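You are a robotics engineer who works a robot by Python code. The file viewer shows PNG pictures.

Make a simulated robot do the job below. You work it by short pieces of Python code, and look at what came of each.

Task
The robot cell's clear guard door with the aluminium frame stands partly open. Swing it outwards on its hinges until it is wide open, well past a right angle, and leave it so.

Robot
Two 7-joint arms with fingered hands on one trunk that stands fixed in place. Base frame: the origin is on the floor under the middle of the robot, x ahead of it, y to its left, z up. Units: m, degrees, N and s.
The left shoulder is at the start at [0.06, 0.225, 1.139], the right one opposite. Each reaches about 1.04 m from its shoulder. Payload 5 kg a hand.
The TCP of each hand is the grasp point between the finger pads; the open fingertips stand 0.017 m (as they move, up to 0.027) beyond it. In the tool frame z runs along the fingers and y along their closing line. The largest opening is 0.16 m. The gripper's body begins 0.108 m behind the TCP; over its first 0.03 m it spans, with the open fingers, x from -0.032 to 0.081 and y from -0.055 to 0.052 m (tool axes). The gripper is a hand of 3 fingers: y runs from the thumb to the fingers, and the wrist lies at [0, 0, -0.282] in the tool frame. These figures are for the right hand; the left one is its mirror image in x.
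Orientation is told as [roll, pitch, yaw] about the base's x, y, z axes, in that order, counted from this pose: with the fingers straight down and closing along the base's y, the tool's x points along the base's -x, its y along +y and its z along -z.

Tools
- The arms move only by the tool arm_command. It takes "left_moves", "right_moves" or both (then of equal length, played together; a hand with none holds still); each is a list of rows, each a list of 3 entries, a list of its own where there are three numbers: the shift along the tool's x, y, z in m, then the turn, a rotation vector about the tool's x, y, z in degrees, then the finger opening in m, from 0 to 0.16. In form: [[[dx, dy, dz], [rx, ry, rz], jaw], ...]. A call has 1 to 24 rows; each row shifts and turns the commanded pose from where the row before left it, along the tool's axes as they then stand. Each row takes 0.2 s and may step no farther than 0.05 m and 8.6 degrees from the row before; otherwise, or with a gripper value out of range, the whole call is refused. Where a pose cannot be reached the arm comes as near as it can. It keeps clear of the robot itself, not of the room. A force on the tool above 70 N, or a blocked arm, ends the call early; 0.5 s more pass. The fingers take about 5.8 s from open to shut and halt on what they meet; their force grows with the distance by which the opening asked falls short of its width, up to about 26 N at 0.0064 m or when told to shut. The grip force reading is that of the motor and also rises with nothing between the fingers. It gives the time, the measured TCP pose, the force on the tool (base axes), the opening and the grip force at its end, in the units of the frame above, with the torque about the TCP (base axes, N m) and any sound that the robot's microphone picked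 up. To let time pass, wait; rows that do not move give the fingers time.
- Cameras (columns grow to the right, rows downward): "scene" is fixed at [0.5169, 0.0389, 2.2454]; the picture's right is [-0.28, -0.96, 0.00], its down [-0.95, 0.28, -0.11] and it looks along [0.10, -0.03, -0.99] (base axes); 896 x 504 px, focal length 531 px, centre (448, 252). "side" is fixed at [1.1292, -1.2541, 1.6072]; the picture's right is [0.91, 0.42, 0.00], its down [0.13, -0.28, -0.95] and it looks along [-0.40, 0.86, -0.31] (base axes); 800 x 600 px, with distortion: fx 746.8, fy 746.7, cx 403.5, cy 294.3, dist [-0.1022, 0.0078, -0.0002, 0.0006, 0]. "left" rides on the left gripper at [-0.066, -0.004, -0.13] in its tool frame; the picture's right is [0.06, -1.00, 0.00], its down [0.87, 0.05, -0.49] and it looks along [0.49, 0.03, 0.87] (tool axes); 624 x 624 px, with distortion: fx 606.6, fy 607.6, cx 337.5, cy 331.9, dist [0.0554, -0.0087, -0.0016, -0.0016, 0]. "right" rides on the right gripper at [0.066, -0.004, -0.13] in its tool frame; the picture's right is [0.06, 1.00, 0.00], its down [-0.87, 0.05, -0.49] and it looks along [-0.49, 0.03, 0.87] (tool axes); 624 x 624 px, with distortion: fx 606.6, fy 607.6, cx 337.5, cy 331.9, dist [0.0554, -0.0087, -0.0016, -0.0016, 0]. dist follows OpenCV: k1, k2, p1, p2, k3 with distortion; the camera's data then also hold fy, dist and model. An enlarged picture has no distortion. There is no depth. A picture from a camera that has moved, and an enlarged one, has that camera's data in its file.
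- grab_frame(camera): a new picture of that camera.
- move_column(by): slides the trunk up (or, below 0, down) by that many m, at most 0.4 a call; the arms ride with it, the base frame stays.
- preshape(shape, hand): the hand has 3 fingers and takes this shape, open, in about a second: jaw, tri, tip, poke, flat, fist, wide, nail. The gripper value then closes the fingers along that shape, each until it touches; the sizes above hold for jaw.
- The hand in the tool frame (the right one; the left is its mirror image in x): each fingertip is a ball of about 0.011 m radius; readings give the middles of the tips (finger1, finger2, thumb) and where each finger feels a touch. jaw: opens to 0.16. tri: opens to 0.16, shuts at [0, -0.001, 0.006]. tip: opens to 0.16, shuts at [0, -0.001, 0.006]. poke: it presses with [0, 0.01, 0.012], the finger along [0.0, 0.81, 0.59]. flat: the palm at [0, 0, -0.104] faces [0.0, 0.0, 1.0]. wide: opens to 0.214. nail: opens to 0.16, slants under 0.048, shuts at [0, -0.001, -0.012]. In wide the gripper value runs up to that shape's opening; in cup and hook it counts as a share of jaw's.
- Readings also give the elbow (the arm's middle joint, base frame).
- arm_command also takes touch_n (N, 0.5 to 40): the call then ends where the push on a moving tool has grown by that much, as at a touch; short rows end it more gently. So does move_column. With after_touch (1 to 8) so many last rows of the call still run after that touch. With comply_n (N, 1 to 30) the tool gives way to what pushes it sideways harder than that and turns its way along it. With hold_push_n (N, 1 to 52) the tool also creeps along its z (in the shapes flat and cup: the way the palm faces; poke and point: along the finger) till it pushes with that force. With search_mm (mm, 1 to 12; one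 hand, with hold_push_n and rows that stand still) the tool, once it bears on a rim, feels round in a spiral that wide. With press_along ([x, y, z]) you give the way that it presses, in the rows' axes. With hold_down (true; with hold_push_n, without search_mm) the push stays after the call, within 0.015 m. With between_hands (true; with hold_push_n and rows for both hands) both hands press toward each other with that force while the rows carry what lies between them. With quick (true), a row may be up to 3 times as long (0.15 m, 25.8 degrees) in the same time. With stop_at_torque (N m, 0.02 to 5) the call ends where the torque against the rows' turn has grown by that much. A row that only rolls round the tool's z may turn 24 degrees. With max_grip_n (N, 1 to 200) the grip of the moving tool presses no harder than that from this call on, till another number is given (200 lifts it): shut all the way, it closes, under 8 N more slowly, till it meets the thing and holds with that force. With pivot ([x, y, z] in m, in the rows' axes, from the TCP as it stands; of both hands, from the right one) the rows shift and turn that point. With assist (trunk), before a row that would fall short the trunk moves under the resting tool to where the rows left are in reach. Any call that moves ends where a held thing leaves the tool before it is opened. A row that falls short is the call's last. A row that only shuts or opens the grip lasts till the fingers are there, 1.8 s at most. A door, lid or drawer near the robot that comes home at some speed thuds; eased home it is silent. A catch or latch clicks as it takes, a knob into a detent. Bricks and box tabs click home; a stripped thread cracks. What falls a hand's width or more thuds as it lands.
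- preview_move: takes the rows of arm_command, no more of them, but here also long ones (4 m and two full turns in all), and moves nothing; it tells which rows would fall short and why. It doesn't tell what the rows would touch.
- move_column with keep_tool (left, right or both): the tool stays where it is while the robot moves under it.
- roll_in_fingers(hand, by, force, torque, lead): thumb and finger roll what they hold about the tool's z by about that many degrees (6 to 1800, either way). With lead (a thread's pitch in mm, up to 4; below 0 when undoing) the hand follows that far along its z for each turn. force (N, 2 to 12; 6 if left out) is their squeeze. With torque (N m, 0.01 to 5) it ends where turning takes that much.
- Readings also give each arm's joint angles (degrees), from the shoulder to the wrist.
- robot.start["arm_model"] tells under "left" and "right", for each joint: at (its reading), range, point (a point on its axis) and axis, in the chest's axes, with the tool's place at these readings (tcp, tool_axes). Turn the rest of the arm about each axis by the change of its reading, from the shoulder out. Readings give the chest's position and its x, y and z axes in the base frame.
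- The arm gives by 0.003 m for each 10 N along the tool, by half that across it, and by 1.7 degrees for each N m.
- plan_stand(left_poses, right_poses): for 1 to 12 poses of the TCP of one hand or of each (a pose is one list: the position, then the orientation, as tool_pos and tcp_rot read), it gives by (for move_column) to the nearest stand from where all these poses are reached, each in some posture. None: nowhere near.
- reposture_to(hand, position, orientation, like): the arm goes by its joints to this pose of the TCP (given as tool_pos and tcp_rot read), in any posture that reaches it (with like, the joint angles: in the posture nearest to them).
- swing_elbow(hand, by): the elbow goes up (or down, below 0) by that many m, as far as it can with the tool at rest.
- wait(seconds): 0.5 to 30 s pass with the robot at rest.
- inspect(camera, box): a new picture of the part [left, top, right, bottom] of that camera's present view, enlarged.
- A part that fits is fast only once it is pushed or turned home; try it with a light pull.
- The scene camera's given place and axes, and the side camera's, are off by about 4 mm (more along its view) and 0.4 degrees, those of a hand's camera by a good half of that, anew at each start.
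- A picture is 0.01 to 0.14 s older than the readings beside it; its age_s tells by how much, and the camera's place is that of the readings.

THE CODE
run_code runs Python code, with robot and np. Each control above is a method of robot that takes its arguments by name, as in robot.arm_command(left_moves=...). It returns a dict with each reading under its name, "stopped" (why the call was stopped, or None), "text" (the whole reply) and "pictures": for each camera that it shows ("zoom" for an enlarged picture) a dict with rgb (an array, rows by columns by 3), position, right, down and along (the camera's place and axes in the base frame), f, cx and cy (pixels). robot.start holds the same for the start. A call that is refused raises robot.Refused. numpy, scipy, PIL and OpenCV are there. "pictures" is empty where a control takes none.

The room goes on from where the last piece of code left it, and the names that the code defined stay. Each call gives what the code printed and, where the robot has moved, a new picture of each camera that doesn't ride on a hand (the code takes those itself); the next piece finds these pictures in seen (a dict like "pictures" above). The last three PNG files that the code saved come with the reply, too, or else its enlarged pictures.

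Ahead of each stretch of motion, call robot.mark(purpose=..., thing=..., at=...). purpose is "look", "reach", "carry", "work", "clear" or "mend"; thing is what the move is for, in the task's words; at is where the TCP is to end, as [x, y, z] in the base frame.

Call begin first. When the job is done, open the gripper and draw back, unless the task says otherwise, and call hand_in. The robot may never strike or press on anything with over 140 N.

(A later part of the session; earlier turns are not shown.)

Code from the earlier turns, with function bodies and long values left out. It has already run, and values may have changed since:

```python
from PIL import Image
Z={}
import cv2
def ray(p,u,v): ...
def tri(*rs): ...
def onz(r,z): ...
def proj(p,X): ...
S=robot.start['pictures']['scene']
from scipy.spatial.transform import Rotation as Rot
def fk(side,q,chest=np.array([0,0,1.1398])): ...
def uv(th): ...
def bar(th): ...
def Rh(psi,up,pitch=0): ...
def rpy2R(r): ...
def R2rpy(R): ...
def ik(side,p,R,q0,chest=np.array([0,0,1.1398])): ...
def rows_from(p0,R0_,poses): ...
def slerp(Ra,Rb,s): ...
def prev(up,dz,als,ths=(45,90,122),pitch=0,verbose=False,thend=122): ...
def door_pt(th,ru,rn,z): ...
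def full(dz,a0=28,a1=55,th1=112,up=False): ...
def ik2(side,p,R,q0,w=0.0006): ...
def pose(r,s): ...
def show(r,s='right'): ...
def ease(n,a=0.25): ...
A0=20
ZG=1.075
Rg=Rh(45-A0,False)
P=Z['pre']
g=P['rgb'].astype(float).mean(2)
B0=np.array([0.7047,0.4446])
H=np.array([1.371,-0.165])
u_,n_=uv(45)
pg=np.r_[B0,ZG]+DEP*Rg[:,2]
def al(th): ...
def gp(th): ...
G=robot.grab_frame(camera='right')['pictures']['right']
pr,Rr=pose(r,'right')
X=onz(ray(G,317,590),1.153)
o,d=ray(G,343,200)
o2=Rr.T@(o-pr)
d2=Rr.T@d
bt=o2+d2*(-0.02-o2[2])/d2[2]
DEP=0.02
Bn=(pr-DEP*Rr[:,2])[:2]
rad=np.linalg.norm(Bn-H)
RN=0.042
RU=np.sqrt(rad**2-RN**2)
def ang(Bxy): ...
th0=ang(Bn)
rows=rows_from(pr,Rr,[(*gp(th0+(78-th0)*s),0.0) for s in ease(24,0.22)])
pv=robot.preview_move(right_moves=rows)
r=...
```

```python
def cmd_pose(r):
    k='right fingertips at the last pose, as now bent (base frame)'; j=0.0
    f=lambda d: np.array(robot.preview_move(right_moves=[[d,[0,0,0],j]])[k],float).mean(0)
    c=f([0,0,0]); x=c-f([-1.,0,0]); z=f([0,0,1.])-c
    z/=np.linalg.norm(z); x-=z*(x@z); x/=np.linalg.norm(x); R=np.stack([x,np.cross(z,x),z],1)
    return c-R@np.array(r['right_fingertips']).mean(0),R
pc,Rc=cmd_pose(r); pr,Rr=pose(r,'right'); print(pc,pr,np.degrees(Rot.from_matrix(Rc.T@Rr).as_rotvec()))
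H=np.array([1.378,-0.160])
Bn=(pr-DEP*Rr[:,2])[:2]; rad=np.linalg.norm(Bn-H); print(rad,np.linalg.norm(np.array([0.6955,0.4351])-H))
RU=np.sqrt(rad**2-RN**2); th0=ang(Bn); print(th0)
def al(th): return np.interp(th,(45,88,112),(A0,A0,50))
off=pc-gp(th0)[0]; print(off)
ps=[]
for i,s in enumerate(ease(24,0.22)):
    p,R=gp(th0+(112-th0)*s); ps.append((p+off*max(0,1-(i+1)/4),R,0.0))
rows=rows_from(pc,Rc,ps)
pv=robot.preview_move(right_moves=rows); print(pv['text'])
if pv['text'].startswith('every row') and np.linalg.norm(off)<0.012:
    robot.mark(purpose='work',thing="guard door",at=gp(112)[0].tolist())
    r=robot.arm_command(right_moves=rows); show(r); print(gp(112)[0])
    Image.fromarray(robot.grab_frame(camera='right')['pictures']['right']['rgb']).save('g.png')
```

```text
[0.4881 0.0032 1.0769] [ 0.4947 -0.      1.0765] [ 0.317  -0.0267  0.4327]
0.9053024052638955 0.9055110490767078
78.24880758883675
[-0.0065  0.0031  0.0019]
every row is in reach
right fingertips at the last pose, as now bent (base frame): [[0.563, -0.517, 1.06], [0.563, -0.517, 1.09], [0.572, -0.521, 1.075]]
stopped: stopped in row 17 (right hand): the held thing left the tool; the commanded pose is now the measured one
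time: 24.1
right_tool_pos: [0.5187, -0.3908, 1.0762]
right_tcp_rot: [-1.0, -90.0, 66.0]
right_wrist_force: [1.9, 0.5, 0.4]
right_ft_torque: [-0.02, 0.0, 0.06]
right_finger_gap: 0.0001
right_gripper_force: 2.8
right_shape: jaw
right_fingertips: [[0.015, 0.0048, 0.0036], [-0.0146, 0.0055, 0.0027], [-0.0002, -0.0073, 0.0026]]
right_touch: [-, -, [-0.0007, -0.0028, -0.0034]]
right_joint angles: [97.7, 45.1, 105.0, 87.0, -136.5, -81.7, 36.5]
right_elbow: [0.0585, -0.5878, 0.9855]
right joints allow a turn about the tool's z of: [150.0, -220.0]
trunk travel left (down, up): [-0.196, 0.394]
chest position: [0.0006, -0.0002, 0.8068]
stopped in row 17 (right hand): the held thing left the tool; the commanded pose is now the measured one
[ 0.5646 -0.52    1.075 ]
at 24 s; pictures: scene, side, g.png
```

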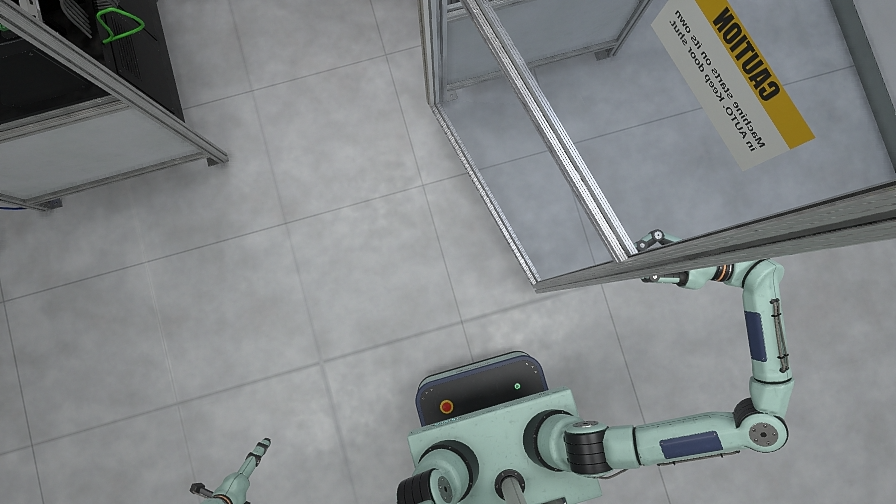

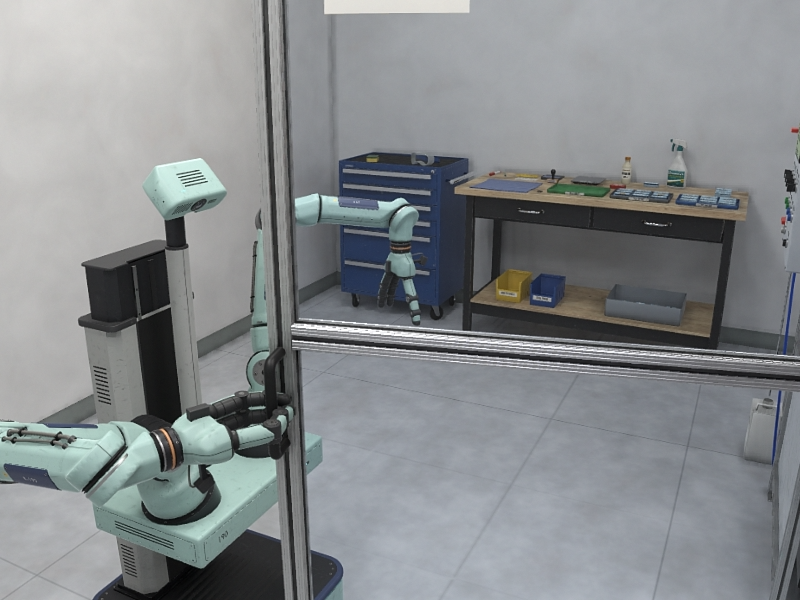

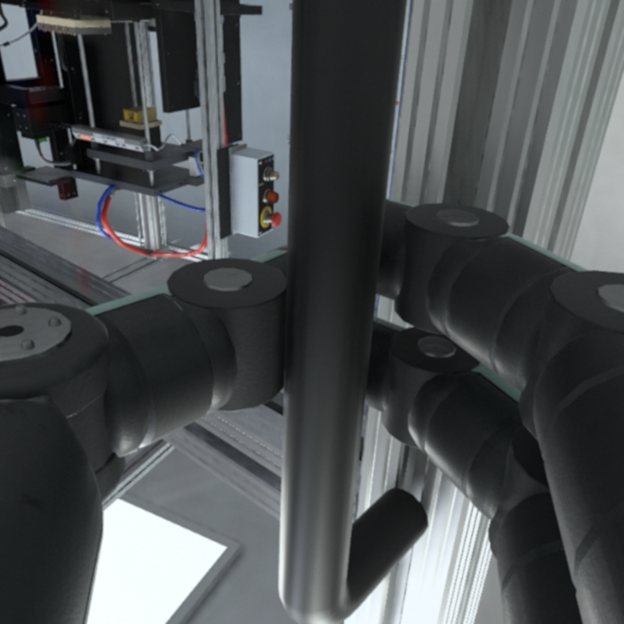

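```python
from scipy.interpolate import CubicSpline, PchipInterpolator
pr,Rr=pose(r,'right'); Bn=(pr-DEP*Rr[:,2])[:2]; th0=ang(Bn); print(th0,np.linalg.norm(Bn-H))
Image.fromarray(robot.inspect(camera='scene',box=[560,200,720,310])['pictures']['zoom']['rgb']).save('in.png')
def hand2d(j):
    h=j/2; pts=[]
    for sg in (1,-1):
        ch=np.array([[0.005,0.008+h*1.15],[-0.016,0.022+h*1.05],[-0.046,0.05+h*0.65],[-0.104,0.035]])*[1,sg]
        for a_,b_ in zip(ch[:-1],ch[1:]): pts+= [a_+(b_-a_)*s for s in np.linspace(0,1,6)]
    pts+=[[z,y] for z in (-0.11,-0.14,-0.17) for y in (-0.045,0.045)]
    return np.array(pts)
def clear(p,R,j,th):
    W=p[:2]+hand2d(j)@np.stack([R[:2,2],R[:2,1]]); u,n=uv(th); U=(W-H)@u; N=(W-H)@n
    ds=np.hypot(np.maximum(abs(U-RU)-0.02,0),np.maximum(abs(N-(RN-0.07))-0.02,0)).min()-0.012
    db=np.hypot(U-RU,N-RN).min()-0.012-0.009
    return round(ds,3),round(db,3)
def around(th1,p0,psi0,n=18):
    # after the fingers are open: back off the bar, round the free edge, to the stile's inner face
    z0=Rh(psi0,False)[:,2]
    W=[p0,p0-0.04*z0,door_pt(th1,RU+0.066,RN+0.005,ZG),door_pt(th1,RU+0.066,RN-0.08,ZG),door_pt(th1,RU+0.035,RN-0.128,ZG),door_pt(th1,RU+0.003,RN-0.122,ZG)]
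    t=[0,0.2,0.38,0.62,0.82,1]; cs=CubicSpline(t,np.array(W),bc_type='natural')
    ps_=PchipInterpolator([0,0.12,0.5,0.9,1],[psi0,psi0-1,psi0*0.52+0.48*(th1-145),th1-140,th1-145])
    return [(cs(s),Rh(float(ps_(s)),False),0.034 if s<0.4 else 0.0) for s in np.arange(1,n+1)/n]
p1,R1=gp(112); ar=around(112,p1-0.012*R1[:,2],62)
for p,R,j in ar: print(p,round(np.degrees(np.arctan2(R[1,2],R[0,2]))),clear(p,R,j,112),clear(p,R,0.034,112))
def pushp(th): return door_pt(th,RU+0.003,RN-0.09-0.017,ZG),Rh(-33+(th-112)*0.6,False),0.0
ps=[(*gp(t),0.0) for t in (108,112)]+ar+[pushp(t) for t in (116,122,128,135)]
print(robot.preview_move(right_moves=rows_from(pr,Rr,ps))['text'])
```

```text
103.34713637039616 0.9027504629644193
[ 0.5562 -0.5418  1.075 ] 62 (np.float64(0.018), np.float64(0.004)) (np.float64(0.018), np.float64(0.004))
[ 0.5522 -0.5523  1.075 ] 61 (np.float64(0.026), np.float64(0.004)) (np.float64(0.026), np.float64(0.004))
[ 0.5457 -0.5614  1.075 ] 59 (np.float64(0.033), np.float64(0.01)) (np.float64(0.033), np.float64(0.01))
[ 0.5357 -0.5685  1.075 ] 55 (np.float64(0.038), np.float64(0.02)) (np.float64(0.038), np.float64(0.02))
[ 0.5224 -0.5726  1.075 ] 48 (np.float64(0.041), np.float64(0.029)) (np.float64(0.041), np.float64(0.029))
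[ 0.5077 -0.5721  1.075 ] 40 (np.float64(0.043), np.float64(0.037)) (np.float64(0.043), np.float64(0.037))
[ 0.4939 -0.5656  1.075 ] 32 (np.float64(0.041), np.float64(0.044)) (np.float64(0.041), np.float64(0.044))
[ 0.4825 -0.5523  1.075 ] 24 (np.float64(0.044), np.float64(0.047)) (np.float64(0.037), np.float64(0.048))
[ 0.4738 -0.5342  1.075 ] 16 (np.float64(0.037), np.float64(0.053)) (np.float64(0.035), np.float64(0.051))
[ 0.4677 -0.5133  1.075 ] 10 (np.float64(0.033), np.float64(0.062)) (np.float64(0.029), np.float64(0.057))
[ 0.4644 -0.4916  1.075 ] 3 (np.float64(0.028), np.float64(0.073)) (np.float64(0.023), np.float64(0.066))
[ 0.4637 -0.4713  1.075 ] -4 (np.float64(0.022), np.float64(0.084)) (np.float64(0.025), np.float64(0.076))
[ 0.4656 -0.4537  1.075 ] -11 (np.float64(0.022), np.float64(0.093)) (np.float64(0.03), np.float64(0.085))
[ 0.4699 -0.4397  1.075 ] -17 (np.float64(0.021), np.float64(0.101)) (np.float64(0.025), np.float64(0.092))
[ 0.4767 -0.4304  1.075 ] -23 (np.float64(0.021), np.float64(0.104)) (np.float64(0.021), np.float64(0.095))
[ 0.4855 -0.426   1.075 ] -27 (np.float64(0.019), np.float64(0.102)) (np.float64(0.015), np.float64(0.094))
[ 0.4958 -0.425   1.075 ] -31 (np.float64(0.016), np.float64(0.098)) (np.float64(0.008), np.float64(0.09))
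[ 0.5068 -0.4257  1.075 ] -33 (np.float64(0.011), np.float64(0.093)) (np.float64(0.0), np.float64(0.084))
right hand would fall short: row 11, 12, 13, 14, 15, 16, 17, 18, 19, 20, 21, 22, 23 (row 11: joint 1, 5 at its end (1 is at the shoulder); short by 0.016 m and 5.0 degrees; another posture of the arm reaches the last pose; with assist the robot looks for a place from which the rows are in reach)
right fingertips at the last pose, as now bent (base frame): [[0.693, -0.753, 1.06], [0.693, -0.753, 1.09], [0.688, -0.764, 1.075]]
at 24 s; pictures: scene, side, in.png
```

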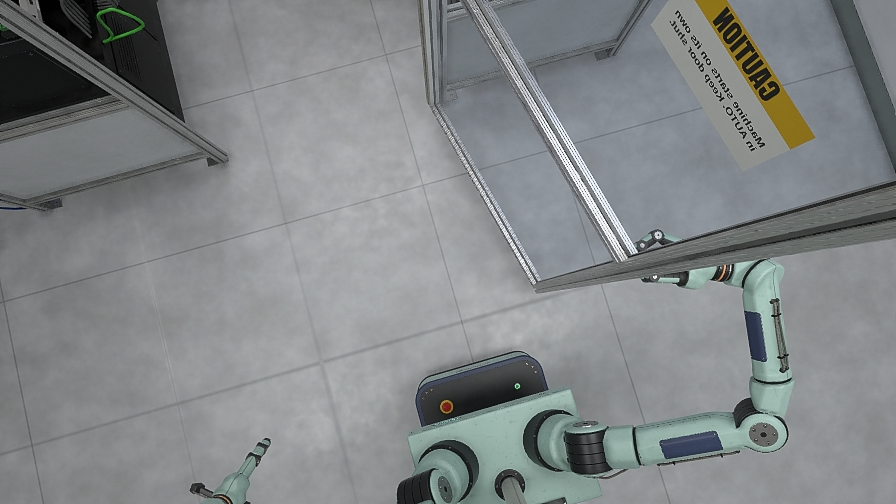

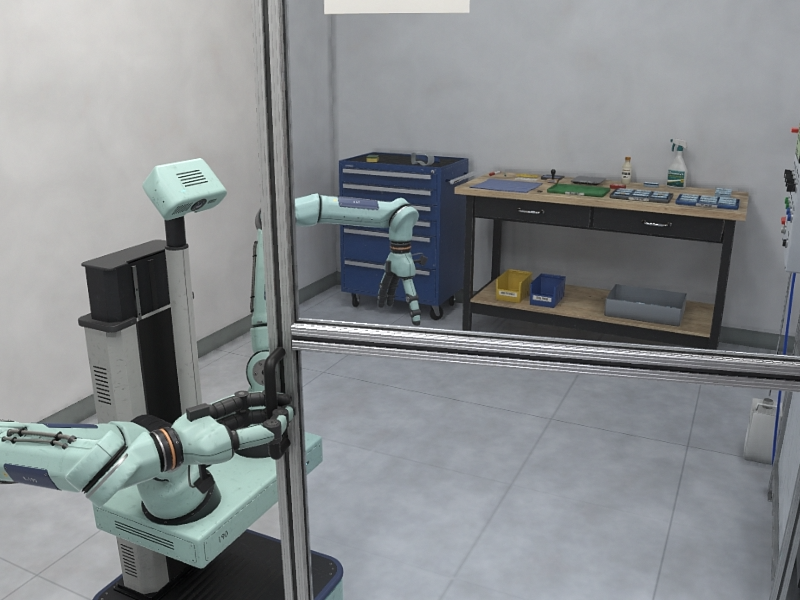

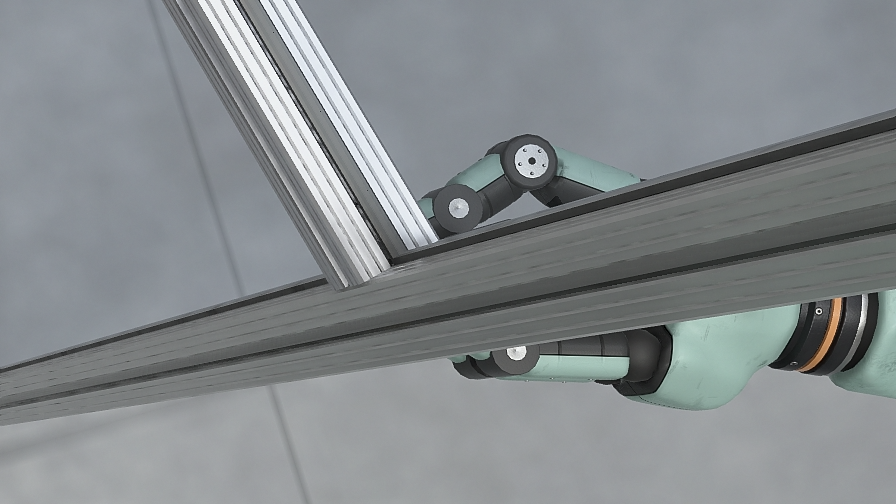

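```python
def al(th): return np.interp(th,(45,88,112,116),(A0,A0,50,58))
def around(th1,p0,psi0,zend,pit,beta,n=18):
    z0=Rh(psi0,False)[:,2]
    W=[p0,p0-0.04*z0,door_pt(th1,RU+0.068,RN+0.005,ZG),door_pt(th1,RU+0.07,RN-0.08,ZG),door_pt(th1,RU+0.038,RN-0.133,ZG),door_pt(th1,RU+0.003,RN-0.127,ZG)]
    t=[0,0.2,0.38,0.62,0.82,1]; cs=CubicSpline(t,np.array(W),bc_type='natural')
    pe=th1-90-beta
    ps_=PchipInterpolator([0,0.12,0.5,0.9,1],[psi0,psi0-1,psi0*0.52+0.48*pe,pe+5,pe])
    up=PchipInterpolator([0,0.12,0.3,0.7,1],[0,0.02,0.25,0.9,1])
    return [(cs(s)+[0,0,(zend-ZG)*up(s)],Rh(float(ps_(s)),False,pit*float(up(s))),0.034 if s<0.3 else 0.0) for s in np.arange(1,n+1)/n]
def pushp(th,th1,zend,pit,beta): return door_pt(th,RU+0.003,RN-0.09-0.017,zend),Rh(th1-90-beta+(th-th1)*0.6,False,pit),0.0
th1=114
p1,R1=gp(th1)
for zend in (1.075,1.15,1.25):
  for pit in (-15,0,15,30):
    ar=around(th1,p1-0.012*R1[:,2],th1-al(th1),zend,pit,52)
    ps=[(*gp(t),0.0) for t in (109,th1)]+ar+[pushp(t,th1,zend,pit,52) for t in (117,122,128,135)]
    print(zend,pit,robot.preview_move(right_moves=rows_from(pr,Rr,ps))['text'].split('\n')[0][:200])
```

```text
1.075 -15 right hand would fall short: row 18 (row 18: joint 4 at its end (1 is at the shoulder); short by 0.01 m and 4.0 degrees; another posture of the arm reaches the last pose; with assist the robot looks f
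1.075 0 every row is in reach
1.075 15 every row is in reach
1.075 30 right hand would fall short: row 23, 24 (row 23: joint 1 at its end (1 is at the shoulder); short by 0.005 m and 0.0 degrees; another posture of the arm reaches the last pose; with assist the robot lo
1.15 -15 every row is in reach
1.15 0 every row is in reach
1.15 15 every row is in reach
1.15 30 right hand would fall short: row 23, 24 (row 23: joint 1 at its end (1 is at the shoulder); short by 0.019 m and 1.0 degrees; the last pose is in reach with the trunk moved by 0.15 m; with assist the 
1.25 -15 every row is in reach
1.25 0 right hand would fall short: row 24 (row 24: joint 1 at its end (1 is at the shoulder); short by 0.087 m and 3.0 degrees; another posture of the arm reaches the last pose; with assist the robot looks 
1.25 15 right hand would fall short: row 23, 24 (row 23: joint 1 at its end (1 is at the shoulder); short by 0.004 m and 0.0 degrees; the last pose is in reach with the trunk moved by 0.15 m; with assist the 
1.25 30 right hand would fall short: row 23, 24 (row 23: joint 1 at its end (1 is at the shoulder); short by 0.067 m and 3.0 degrees; the last pose is in reach with the trunk moved by 0.25 m; with assist the
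at 24 s; pictures: scene, side
```

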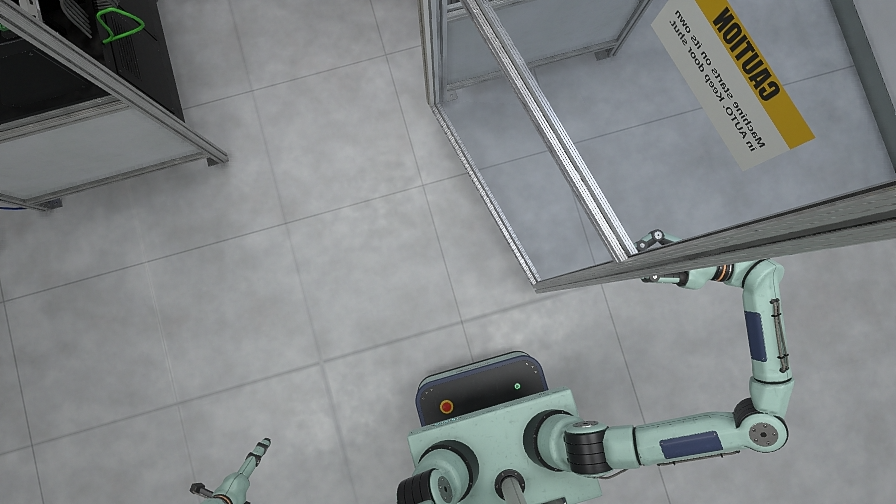

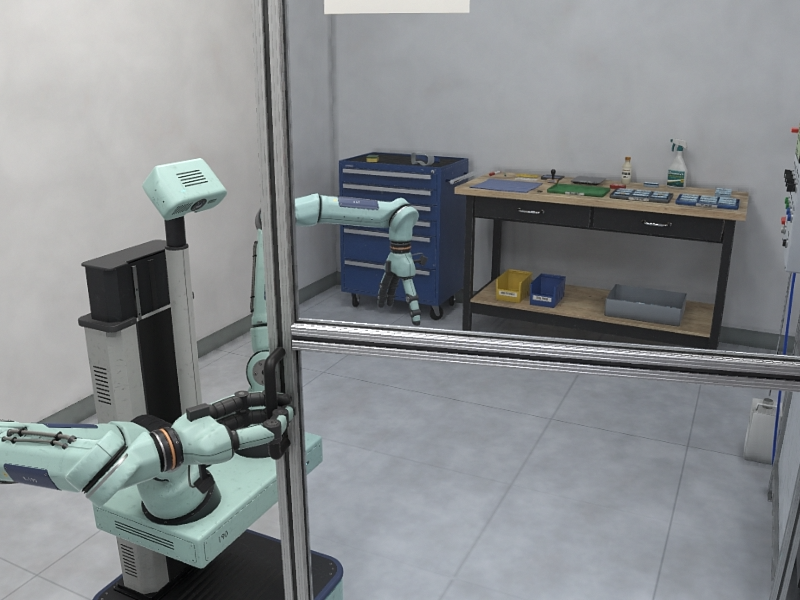

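```python
off=pr-gp(th0)[0]; print(off)
ps=[]
for i,s in enumerate(ease(11,0.4)):
    p,R=gp(th0+(114-th0)*s); ps.append((p+off*np.array([1,1,1-s]),R,0.0))
rows=rows_from(pr,Rr,ps)
pv=robot.preview_move(right_moves=rows); print(pv['text'])
if pv['text'].startswith('every row'):
    robot.mark(purpose='work',thing="guard door",at=ps[-1][0].tolist())
    r=robot.arm_command(right_moves=rows); show(r); print(ps[-1][0])
    G=robot.grab_frame(camera='right')['pictures']['right']; Image.fromarray(G['rgb']).save('g.png')
```

```text
[0.0022 0.0008 0.0012]
every row is in reach
right fingertips at the last pose, as now bent (base frame): [[0.578, -0.542, 1.059], [0.578, -0.542, 1.089], [0.587, -0.549, 1.074]]
stopped: None
time: 26.8
right_tool_pos: [0.581, -0.5449, 1.0747]
right_tcp_rot: [117.7, -90.1, -57.5]
right_wrist_force: [6.7, 2.9, 0.9]
right_ft_torque: [-0.03, -0.01, 0.1]
right_finger_gap: 0.0001
right_gripper_force: 26.3
right_shape: jaw
right_fingertips: [[0.0154, 0.0044, 0.0047], [-0.0138, 0.0045, 0.0032], [0.0006, -0.0049, 0.0028]]
right_joint angles: [74.5, 50.3, 91.6, 42.7, -133.7, -112.1, 56.2]
right_elbow: [0.183, -0.5845, 0.9511]
right joints allow a turn about the tool's z of: [120.0, -240.0]
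trunk travel left (down, up): [-0.196, 0.394]
chest position: [0.0016, -0.0009, 0.8066]
[ 0.5811 -0.548   1.075 ]
at 27 s; pictures: scene, side, g.png
```

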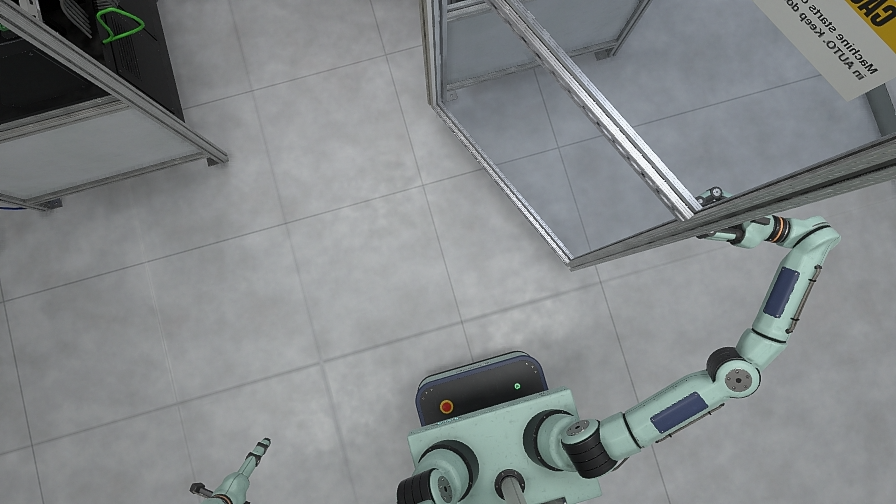

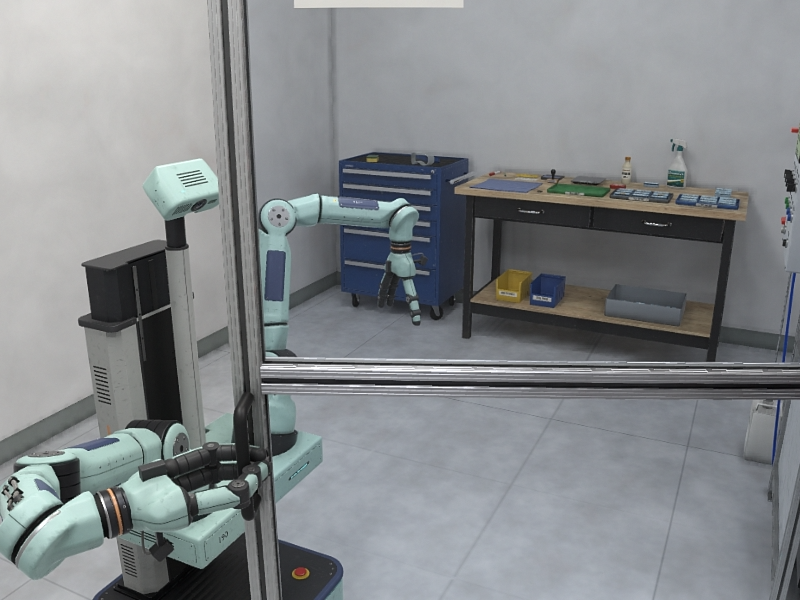

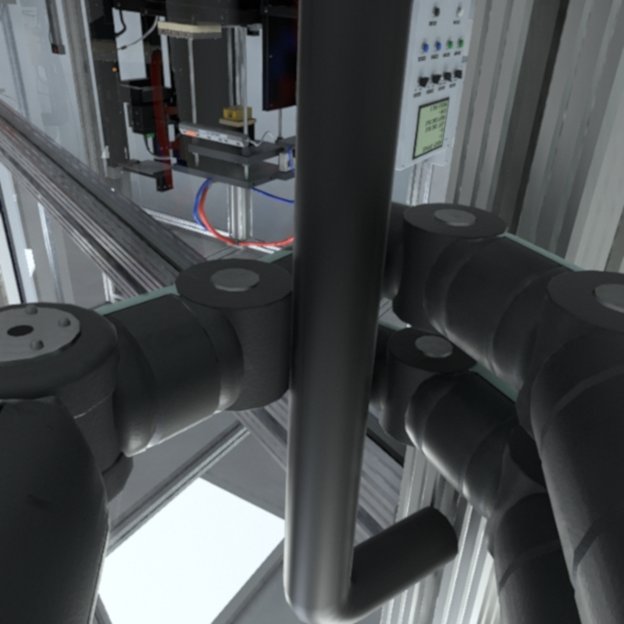

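```python
pc,Rc=ps[-1][0],ps[-1][1]
pr,Rr=pose(r,'right'); Bn=(pr-0.019*Rr[:,2])[:2]; th1=ang(Bn); print(th1,np.linalg.norm(Bn-H))
zz=Rc[:,2]
rel=[(pr-d*zz-0.001*Rc[:,1],Rc,0.034) for d in (0.001,0.002,0.004,0.006,0.008,0.011,0.016,0.026,0.038,0.047,0.051)]
for (p,R,j),jj in zip(rel,[.005,.011,.016,.022,.027,.034,.034,.034,.034,.034,.034]): print(clear(p,R,jj,th1),end=' ')
rows=rows_from(pc,Rc,rel)
pv=robot.preview_move(right_moves=rows); print(pv['text'])
if pv['text'].startswith('every row'):
    robot.mark(purpose='clear',thing="guard door's handle",at=rel[-1][0].tolist())
    r=robot.arm_command(right_moves=rows); show(r); print(rel[-1][0])
    G=robot.grab_frame(camera='right')['pictures']['right']; Image.fromarray(G['rgb']).save('g.png')
    print(proj(G,[np.r_[Bn,1.153],np.r_[Bn,1.06]]))
```

```text
113.80163420791975 0.9008115657603077
(np.float64(0.016), np.float64(-0.0)) (np.float64(0.014), np.float64(0.002)) (np.float64(0.013), np.float64(0.003)) (np.float64(0.011), np.float64(0.005)) (np.float64(0.01), np.float64(0.006)) (np.float64(0.009), np.float64(0.008)) (np.float64(0.012), np.float64(0.006)) (np.float64(0.017), np.float64(0.003)) (np.float64(0.025), np.float64(0.005)) (np.float64(0.031), np.float64(0.01)) (np.float64(0.034), np.float64(0.013)) every row is in reach
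right fingertips at the last pose, as now bent (base frame): [[0.553, -0.584, 1.059], [0.553, -0.584, 1.089], [0.561, -0.589, 1.074]]
stopped: None
time: 29.5
right_tool_pos: [0.5548, -0.5889, 1.0746]
right_tcp_rot: [110.6, -89.9, -51.1]
right_wrist_force: [-0.2, 0.5, -0.2]
right_ft_torque: [0.02, 0.0, 0.01]
right_finger_gap: 0.0346
right_gripper_force: 0.0
right_shape: jaw
right_fingertips: [[0.0154, 0.028, 0.0053], [-0.0151, 0.0269, 0.0052], [0.0003, -0.029, 0.0053]]
right_joint angles: [70.3, 51.6, 92.1, 28.1, -127.4, -128.6, 67.9]
right_elbow: [0.2028, -0.5772, 0.9454]
right joints allow a turn about the tool's z of: [110.0, -250.0]
trunk travel left (down, up): [-0.196, 0.394]
chest position: [0.0013, -0.0011, 0.8066]
[ 0.5564 -0.5896  1.0747]
[[323.2673 464.48  ]
 [340.8527 206.6059]]
at 29 s; pictures: scene, side, g.png
```

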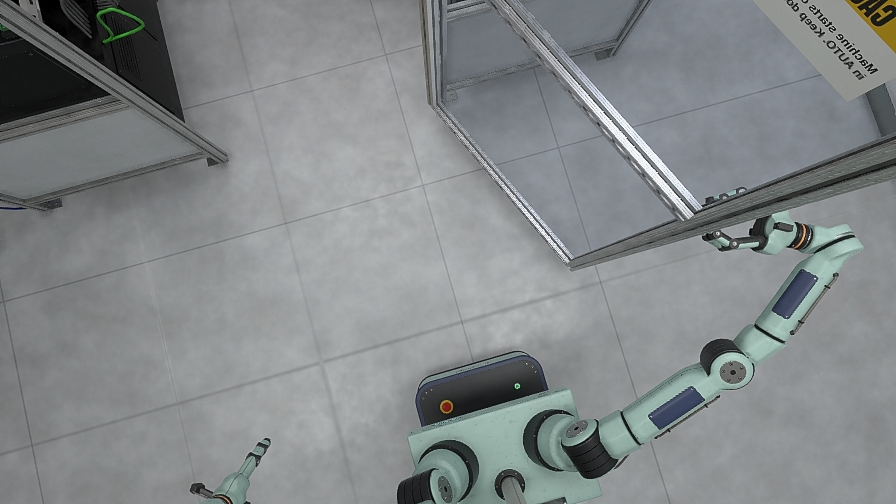

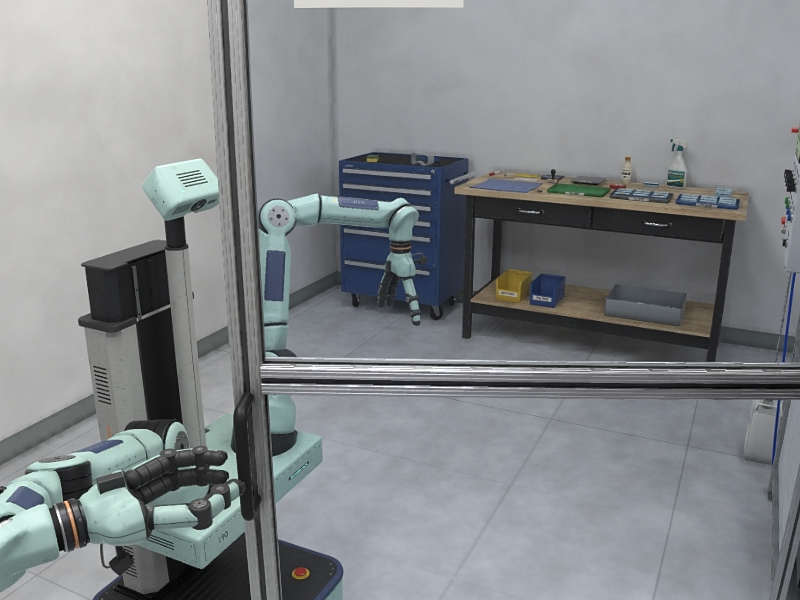

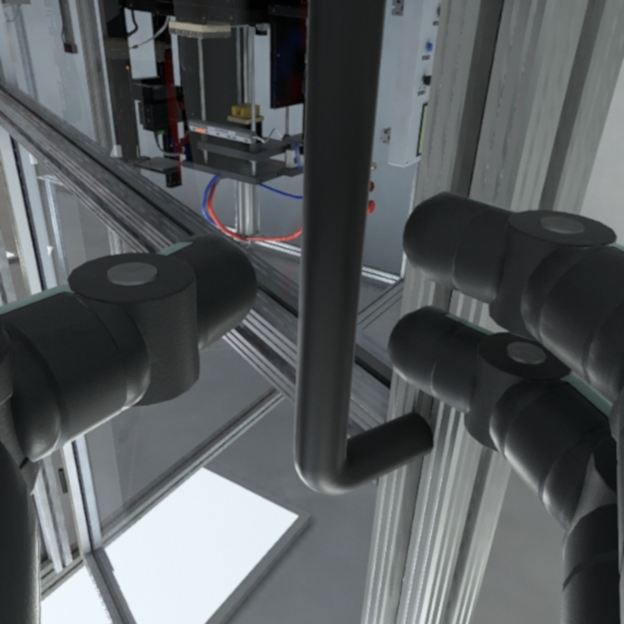

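```python
RU=np.sqrt(0.9008**2-RN**2)
pc,Rc=rel[-1][0],rel[-1][1]
im=G['rgb'].copy()
for du in (-0.02,0.02):
    for dn in (-0.05,-0.09):
        q=proj(G,[door_pt(th1,RU+du,RN+dn,z) for z in np.linspace(1.0,1.35,20)]); cv2.polylines(im,[q.round().astype(np.int32)],False,(255,0,0),1)
Image.fromarray(im).save('chk.png')
def around2(zend,pit,beta,n=18):
    W=[pc,door_pt(th1,RU+0.068,RN+0.005,ZG),door_pt(th1,RU+0.074,RN-0.08,ZG),door_pt(th1,RU+0.04,RN-0.134,ZG),door_pt(th1,RU+0.002,RN-0.124,ZG)]
    cs=CubicSpline([0,0.2,0.52,0.8,1],np.array(W),bc_type='natural'); pe=th1-90-beta; psi0=60
    f=PchipInterpolator([0,0.45,0.9,1],[psi0,psi0*0.5+0.5*pe,pe+4,pe]); up=PchipInterpolator([0,0.2,0.7,1],[0,0.25,0.92,1])
    return [(cs(s)+[0,0,(zend-ZG)*up(s)],Rh(float(f(s)),False,pit*float(up(s))),0.034 if s<0.1 else 0.0) for s in ease(n,0.15)]
for zend,pit in [(1.075,0),(1.11,0),(1.11,6),(1.15,0)]:
    ar=around2(zend,pit,52)
    ps=ar+[pushp(t,th1,zend,pit,52) for t in (115,119,123,127,131,135)]
    print(zend,pit,robot.preview_move(right_moves=rows_from(pc,Rc,ps))['text'].split('\n')[0][:200])
ar=around2(1.11,0,52)
for (p,R,j),row in zip(ar,rows_from(pc,Rc,ar)): print(p,round(np.linalg.norm(row[0]),3),round(np.linalg.norm(row[1]),1),*clear(p,R,j,th1),*clear(p,R,0.034,th1))
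```

```text
1.075 0 every row is in reach
1.11 0 every row is in reach
1.11 6 every row is in reach
1.15 0 every row is in reach
[ 0.5535 -0.5904  1.0752] 0.003 1.2 0.036 0.019 0.036 0.019
[ 0.5449 -0.5929  1.0769] 0.009 3.7 0.038 0.022 0.038 0.022
[ 0.5309 -0.5957  1.0796] 0.015 6.1 0.051 0.027 0.042 0.03
[ 0.5167 -0.5952  1.0826] 0.014 6.5 0.053 0.037 0.045 0.039
[ 0.5041 -0.5893  1.0856] 0.014 6.4 0.051 0.046 0.046 0.046
[ 0.4934 -0.5777  1.0891] 0.016 6.3 0.047 0.052 0.044 0.05
[ 0.4846 -0.562   1.0928] 0.018 6.2 0.043 0.058 0.043 0.054
[ 0.4777 -0.5437  1.0965] 0.02 6.2 0.041 0.067 0.039 0.06
[ 0.4728 -0.5242  1.1001] 0.02 6.2 0.037 0.076 0.034 0.068
[ 0.4699 -0.505   1.1031] 0.02 6.6 0.032 0.087 0.034 0.078
[ 0.4692 -0.4873  1.1056] 0.018 6.6 0.031 0.097 0.038 0.088
[ 0.4712 -0.4721  1.1071] 0.015 6.4 0.031 0.105 0.035 0.096
[ 0.4763 -0.4602  1.1081] 0.013 5.9 0.03 0.11 0.031 0.101
[ 0.4848 -0.4527  1.1089] 0.011 5.2 0.027 0.11 0.025 0.101
[ 0.4965 -0.4493  1.1095] 0.012 4.1 0.022 0.106 0.017 0.097
[ 0.5091 -0.4487  1.1099] 0.013 2.8 0.018 0.099 0.008 0.09
[ 0.5171 -0.4488  1.11  ] 0.008 1.3 0.014 0.096 0.002 0.086
[ 0.5198 -0.4489  1.11  ] 0.003 0.4 0.013 0.094 0.001 0.084
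at 29 s; pictures: scene, side, chk.png
```

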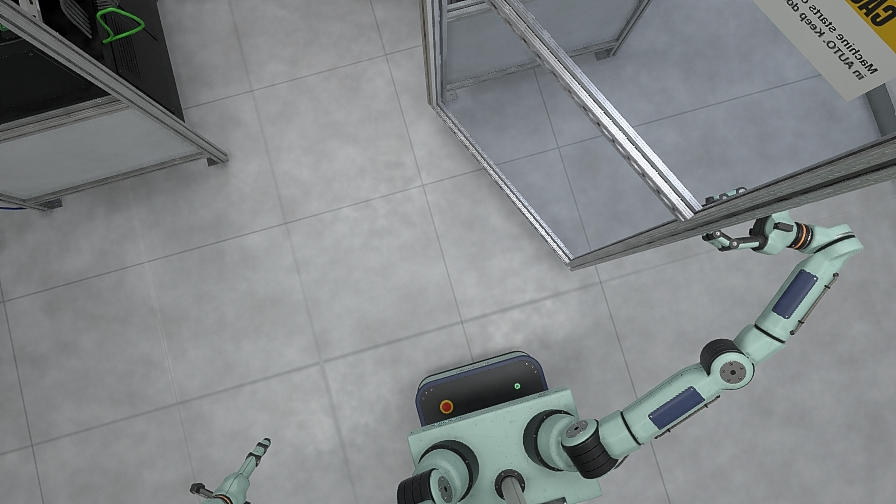

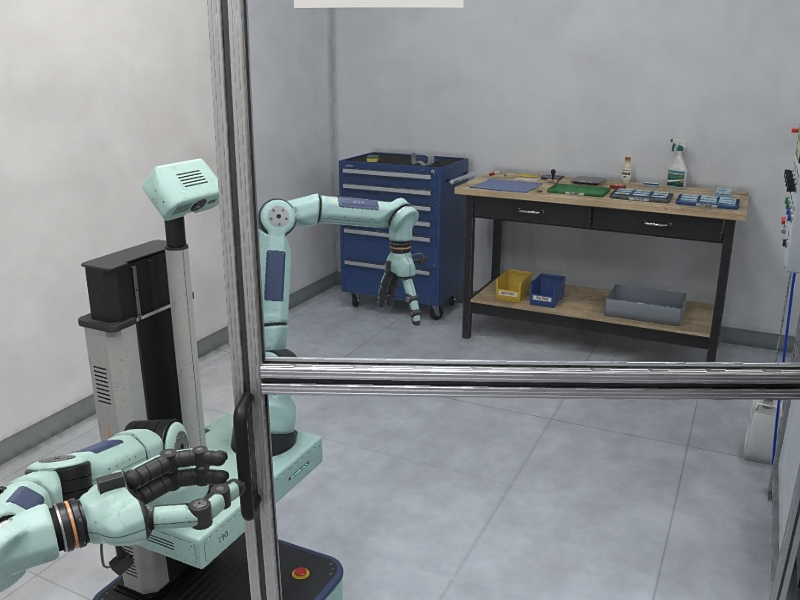

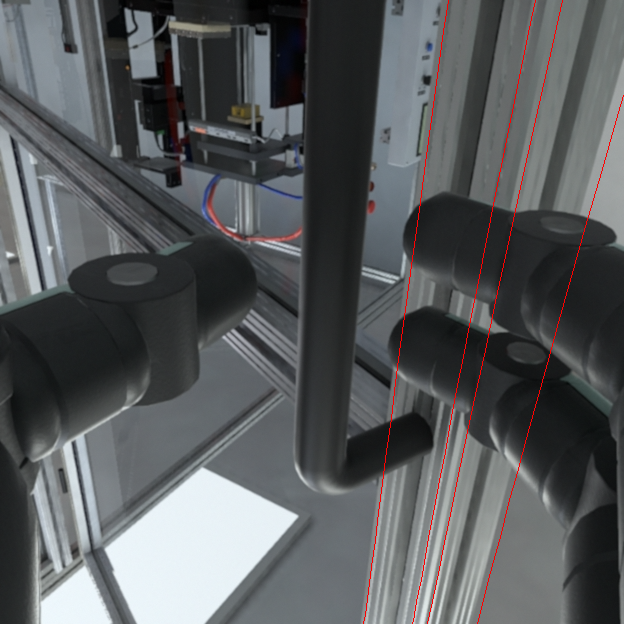

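```python
robot.mark(purpose='reach',thing="guard door's aluminium frame",at=ar[-1][0].tolist())
r=robot.arm_command(right_moves=rows_from(pc,Rc,ar)); show(r); print(ar[-1][0])
G=robot.grab_frame(camera='right')['pictures']['right']
im=G['rgb'].copy()
for du in (-0.02,0.02):
    q=proj(G,[door_pt(th1,RU+du,RN-0.09,z) for z in np.linspace(1.03,1.35,20)]); cv2.polylines(im,[q.round().astype(np.int32)],False,(255,0,0),1)
Image.fromarray(im).save('chk.png')
```

```text
stopped: None
time: 35.9
right_tool_pos: [0.5192, -0.4487, 1.1084]
right_tcp_rot: [-116.8, -89.9, 88.4]
right_wrist_force: [0.3, 0.2, 0.6]
right_ft_torque: [-0.02, 0.01, 0.02]
right_finger_gap: 0.0
right_gripper_force: 2.9
right_shape: jaw
right_fingertips: [[0.015, 0.0071, 0.0054], [-0.015, 0.0051, 0.0058], [0.0004, -0.0078, 0.0041]]
right_joint angles: [94.8, -59.1, 40.0, 132.3, -39.4, -45.1, -5.0]
right_elbow: [0.1146, 0.0006, 1.1412]
right joints allow a turn about the tool's z of: [310.0, -210.0]
trunk travel left (down, up): [-0.196, 0.394]
chest position: [0.0012, -0.0009, 0.8071]
[ 0.5198 -0.4489  1.11  ]
at 36 s; pictures: scene, side, chk.png
```

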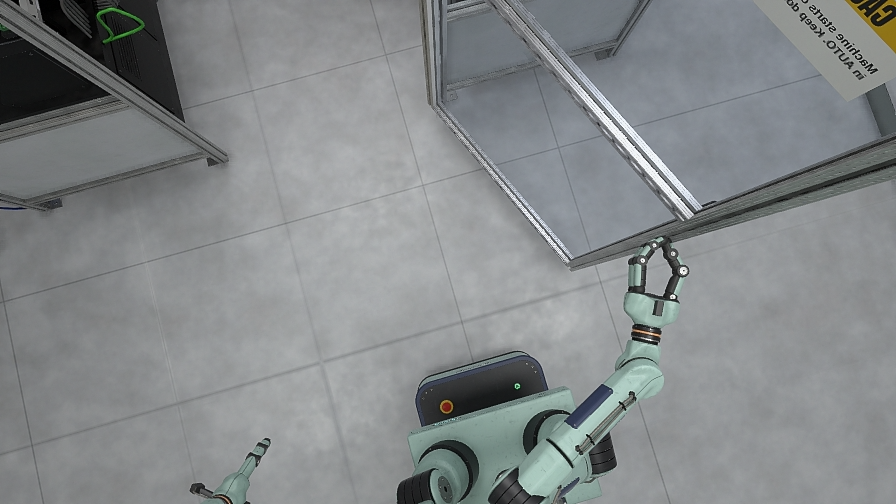

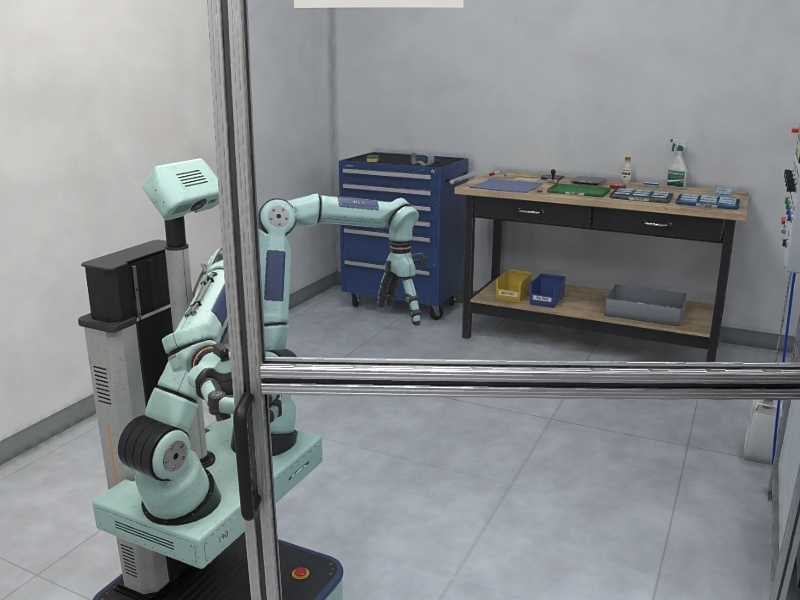

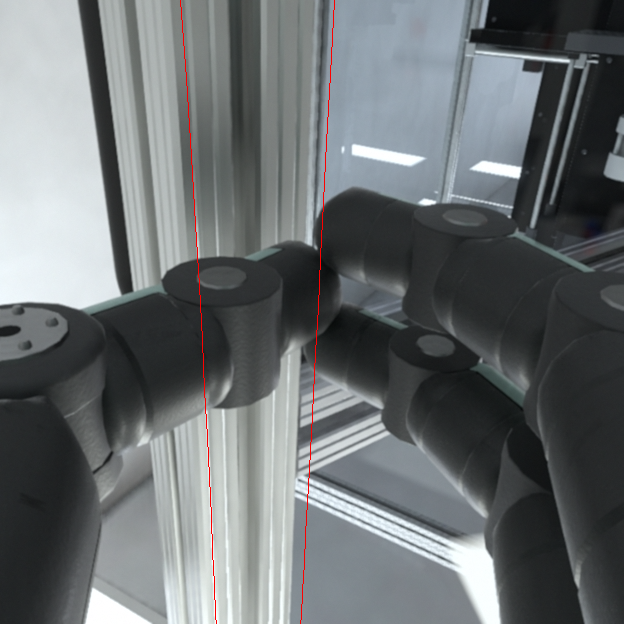

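```python
pc,Rc=ar[-1][0],ar[-1][1]
ts=th1-1.08+(132-th1+1.08)*ease(24,0.12)
pp=[pushp(t,th1,1.11,0,52) for t in ts]
pp=[(p,Rh(th1-142+max(0,t-th1)*0.4,False),j) for (p,R,j),t in zip(pp,ts)]
rows=rows_from(pc,Rc,pp); print(rows[0])
pv=robot.preview_move(right_moves=rows); print(pv['text'])
if pv['text'].startswith('every row'):
    robot.mark(purpose='work',thing="guard door",at=pp[-1][0].tolist())
    r=robot.arm_command(right_moves=rows,touch_n=16); show(r); print(pp[-1][0])
    G=robot.grab_frame(camera='right')['pictures']['right']; Image.fromarray(G['rgb']).save('g.png')
```

```text
[[2.220446049250313e-16, -0.0014037894543002722, 0.002060253229987556], [-8.975447053281519e-15, 0.0, 0.0], 0.0]
every row is in reach
right fingertips at the last pose, as now bent (base frame): [[0.669, -0.711, 1.094], [0.669, -0.714, 1.124], [0.662, -0.725, 1.109]]
stopped: None
time: 48.8
right_tool_pos: [0.6628, -0.715, 1.1093]
right_tcp_rot: [-60.6, -89.9, 39.6]
right_wrist_force: [0.8, 0.2, 0.5]
right_ft_torque: [-0.03, 0.04, 0.01]
right_finger_gap: 0.0
right_gripper_force: 3.3
right_shape: jaw
right_fingertips: [[0.015, 0.0071, 0.0059], [-0.015, 0.0051, 0.0058], [0.0004, -0.0078, 0.0041]]
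right_joint angles: [96.4, 11.2, 69.4, 88.1, -45.0, -13.4, -67.4]
right_elbow: [0.0847, -0.4449, 1.1394]
right joints allow a turn about the tool's z of: [360.0, -120.0]
trunk travel left (down, up): [-0.196, 0.394]
chest position: [0.0003, 0.0007, 0.8074]
[ 0.6636 -0.7158  1.11  ]
at 49 s; pictures: scene, side, g.png
```

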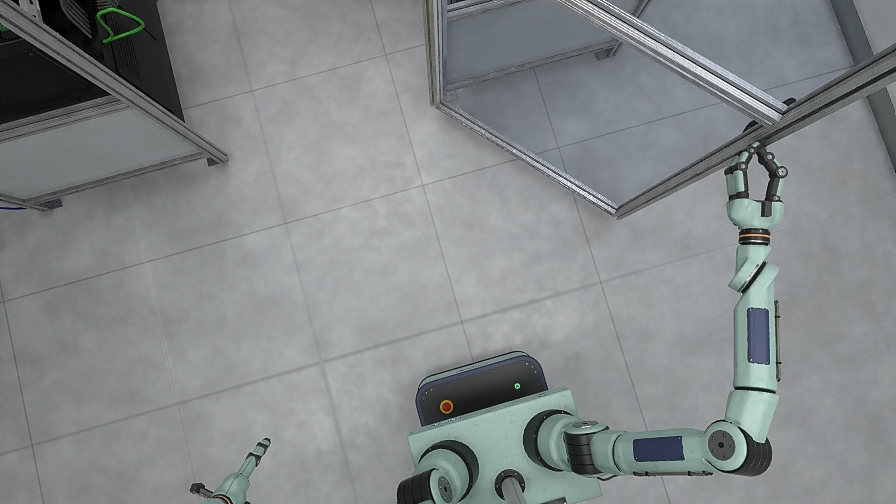

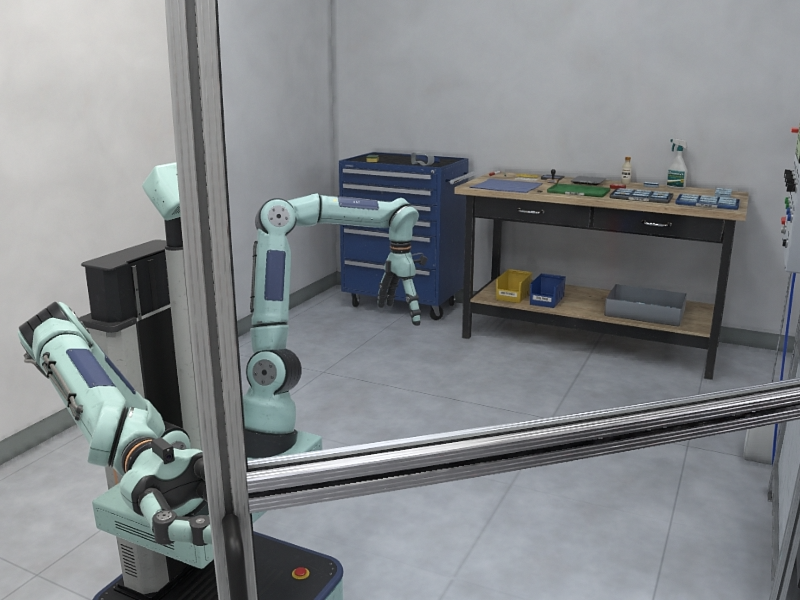

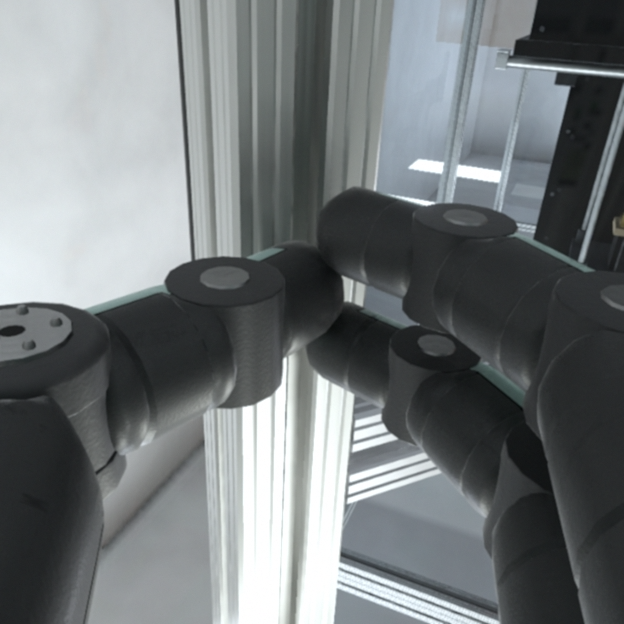

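```python
pc,Rc=pp[-1][0],pp[-1][1]
pe=np.array([0.53,-0.56,1.11])
bk=[(pc+(pe-pc)*s,Rc,0.0 if s<0.1 else 0.1) for s in ease(13,0.3)]+[(pe,Rc,0.1)]
rows=rows_from(pc,Rc,bk)
pv=robot.preview_move(right_moves=rows); print(pv['text'])
before=seen['scene']['rgb'].astype(float)
if pv['text'].startswith('every row'):
    robot.mark(purpose='clear',thing="guard door",at=pe.tolist())
    r=robot.arm_command(right_moves=rows); show(r)
a_,b_=onz(ray(S,442,107),0.14),onz(ray(S,616,211),0.14); d=b_-a_
f_=onz(ray(S,228,161),0)-onz(ray(S,613,56),0)
print('door angle from fence line',np.degrees(np.arctan2(-d[0],d[1])-np.arctan2(-f_[0],f_[1])))
```

```text
every row is in reach
right fingertips at the last pose, as now bent (base frame): [[0.537, -0.556, 1.094], [0.536, -0.558, 1.124], [0.53, -0.569, 1.109]]
stopped: None
time: 51.9
right_tool_pos: [0.5288, -0.5596, 1.1061]
right_tcp_rot: [-60.2, -89.9, 39.2]
right_wrist_force: [0.2, 0.6, 0.2]
right_ft_torque: [-0.03, 0.02, 0.02]
right_finger_gap: 0.0994
right_gripper_force: 0.0
right_shape: jaw
right_fingertips: [[0.0148, 0.0601, 0.0068], [-0.0152, 0.0598, 0.0076], [0.0001, -0.0624, 0.005]]
right_joint angles: [93.3, -33.6, 36.4, 122.7, -42.5, -52.1, -18.6]
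right_elbow: [0.0968, -0.1634, 1.2064]
right joints allow a turn about the tool's z of: [360.0, -190.0]
trunk travel left (down, up): [-0.196, 0.394]
chest position: [0.0003, 0.0007, 0.8072]
door angle from fence line 132.46951987130126
at 52 s; pictures: scene, side
```

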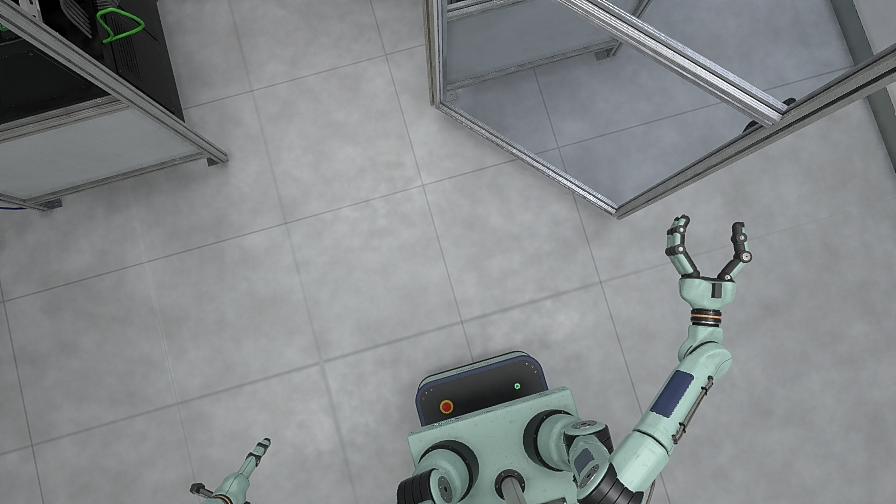

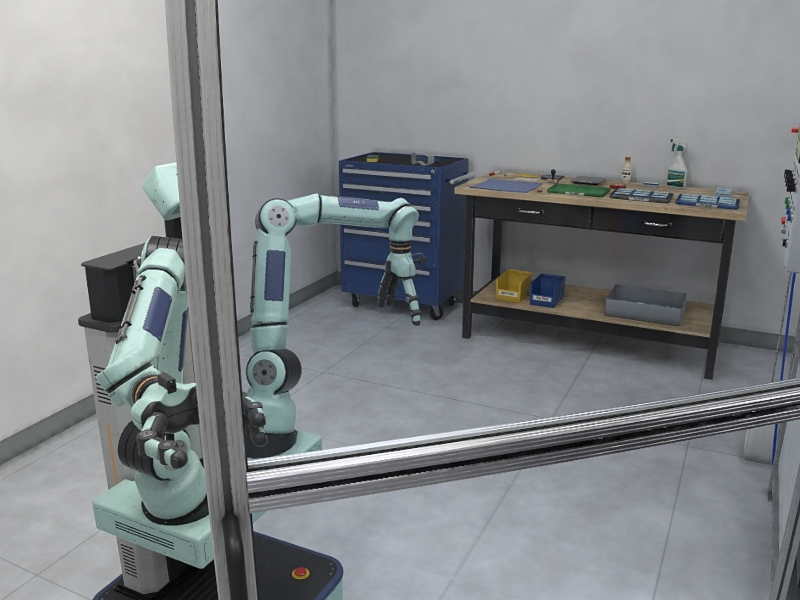

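Request:
hand_in()

```text
Handed in.
```

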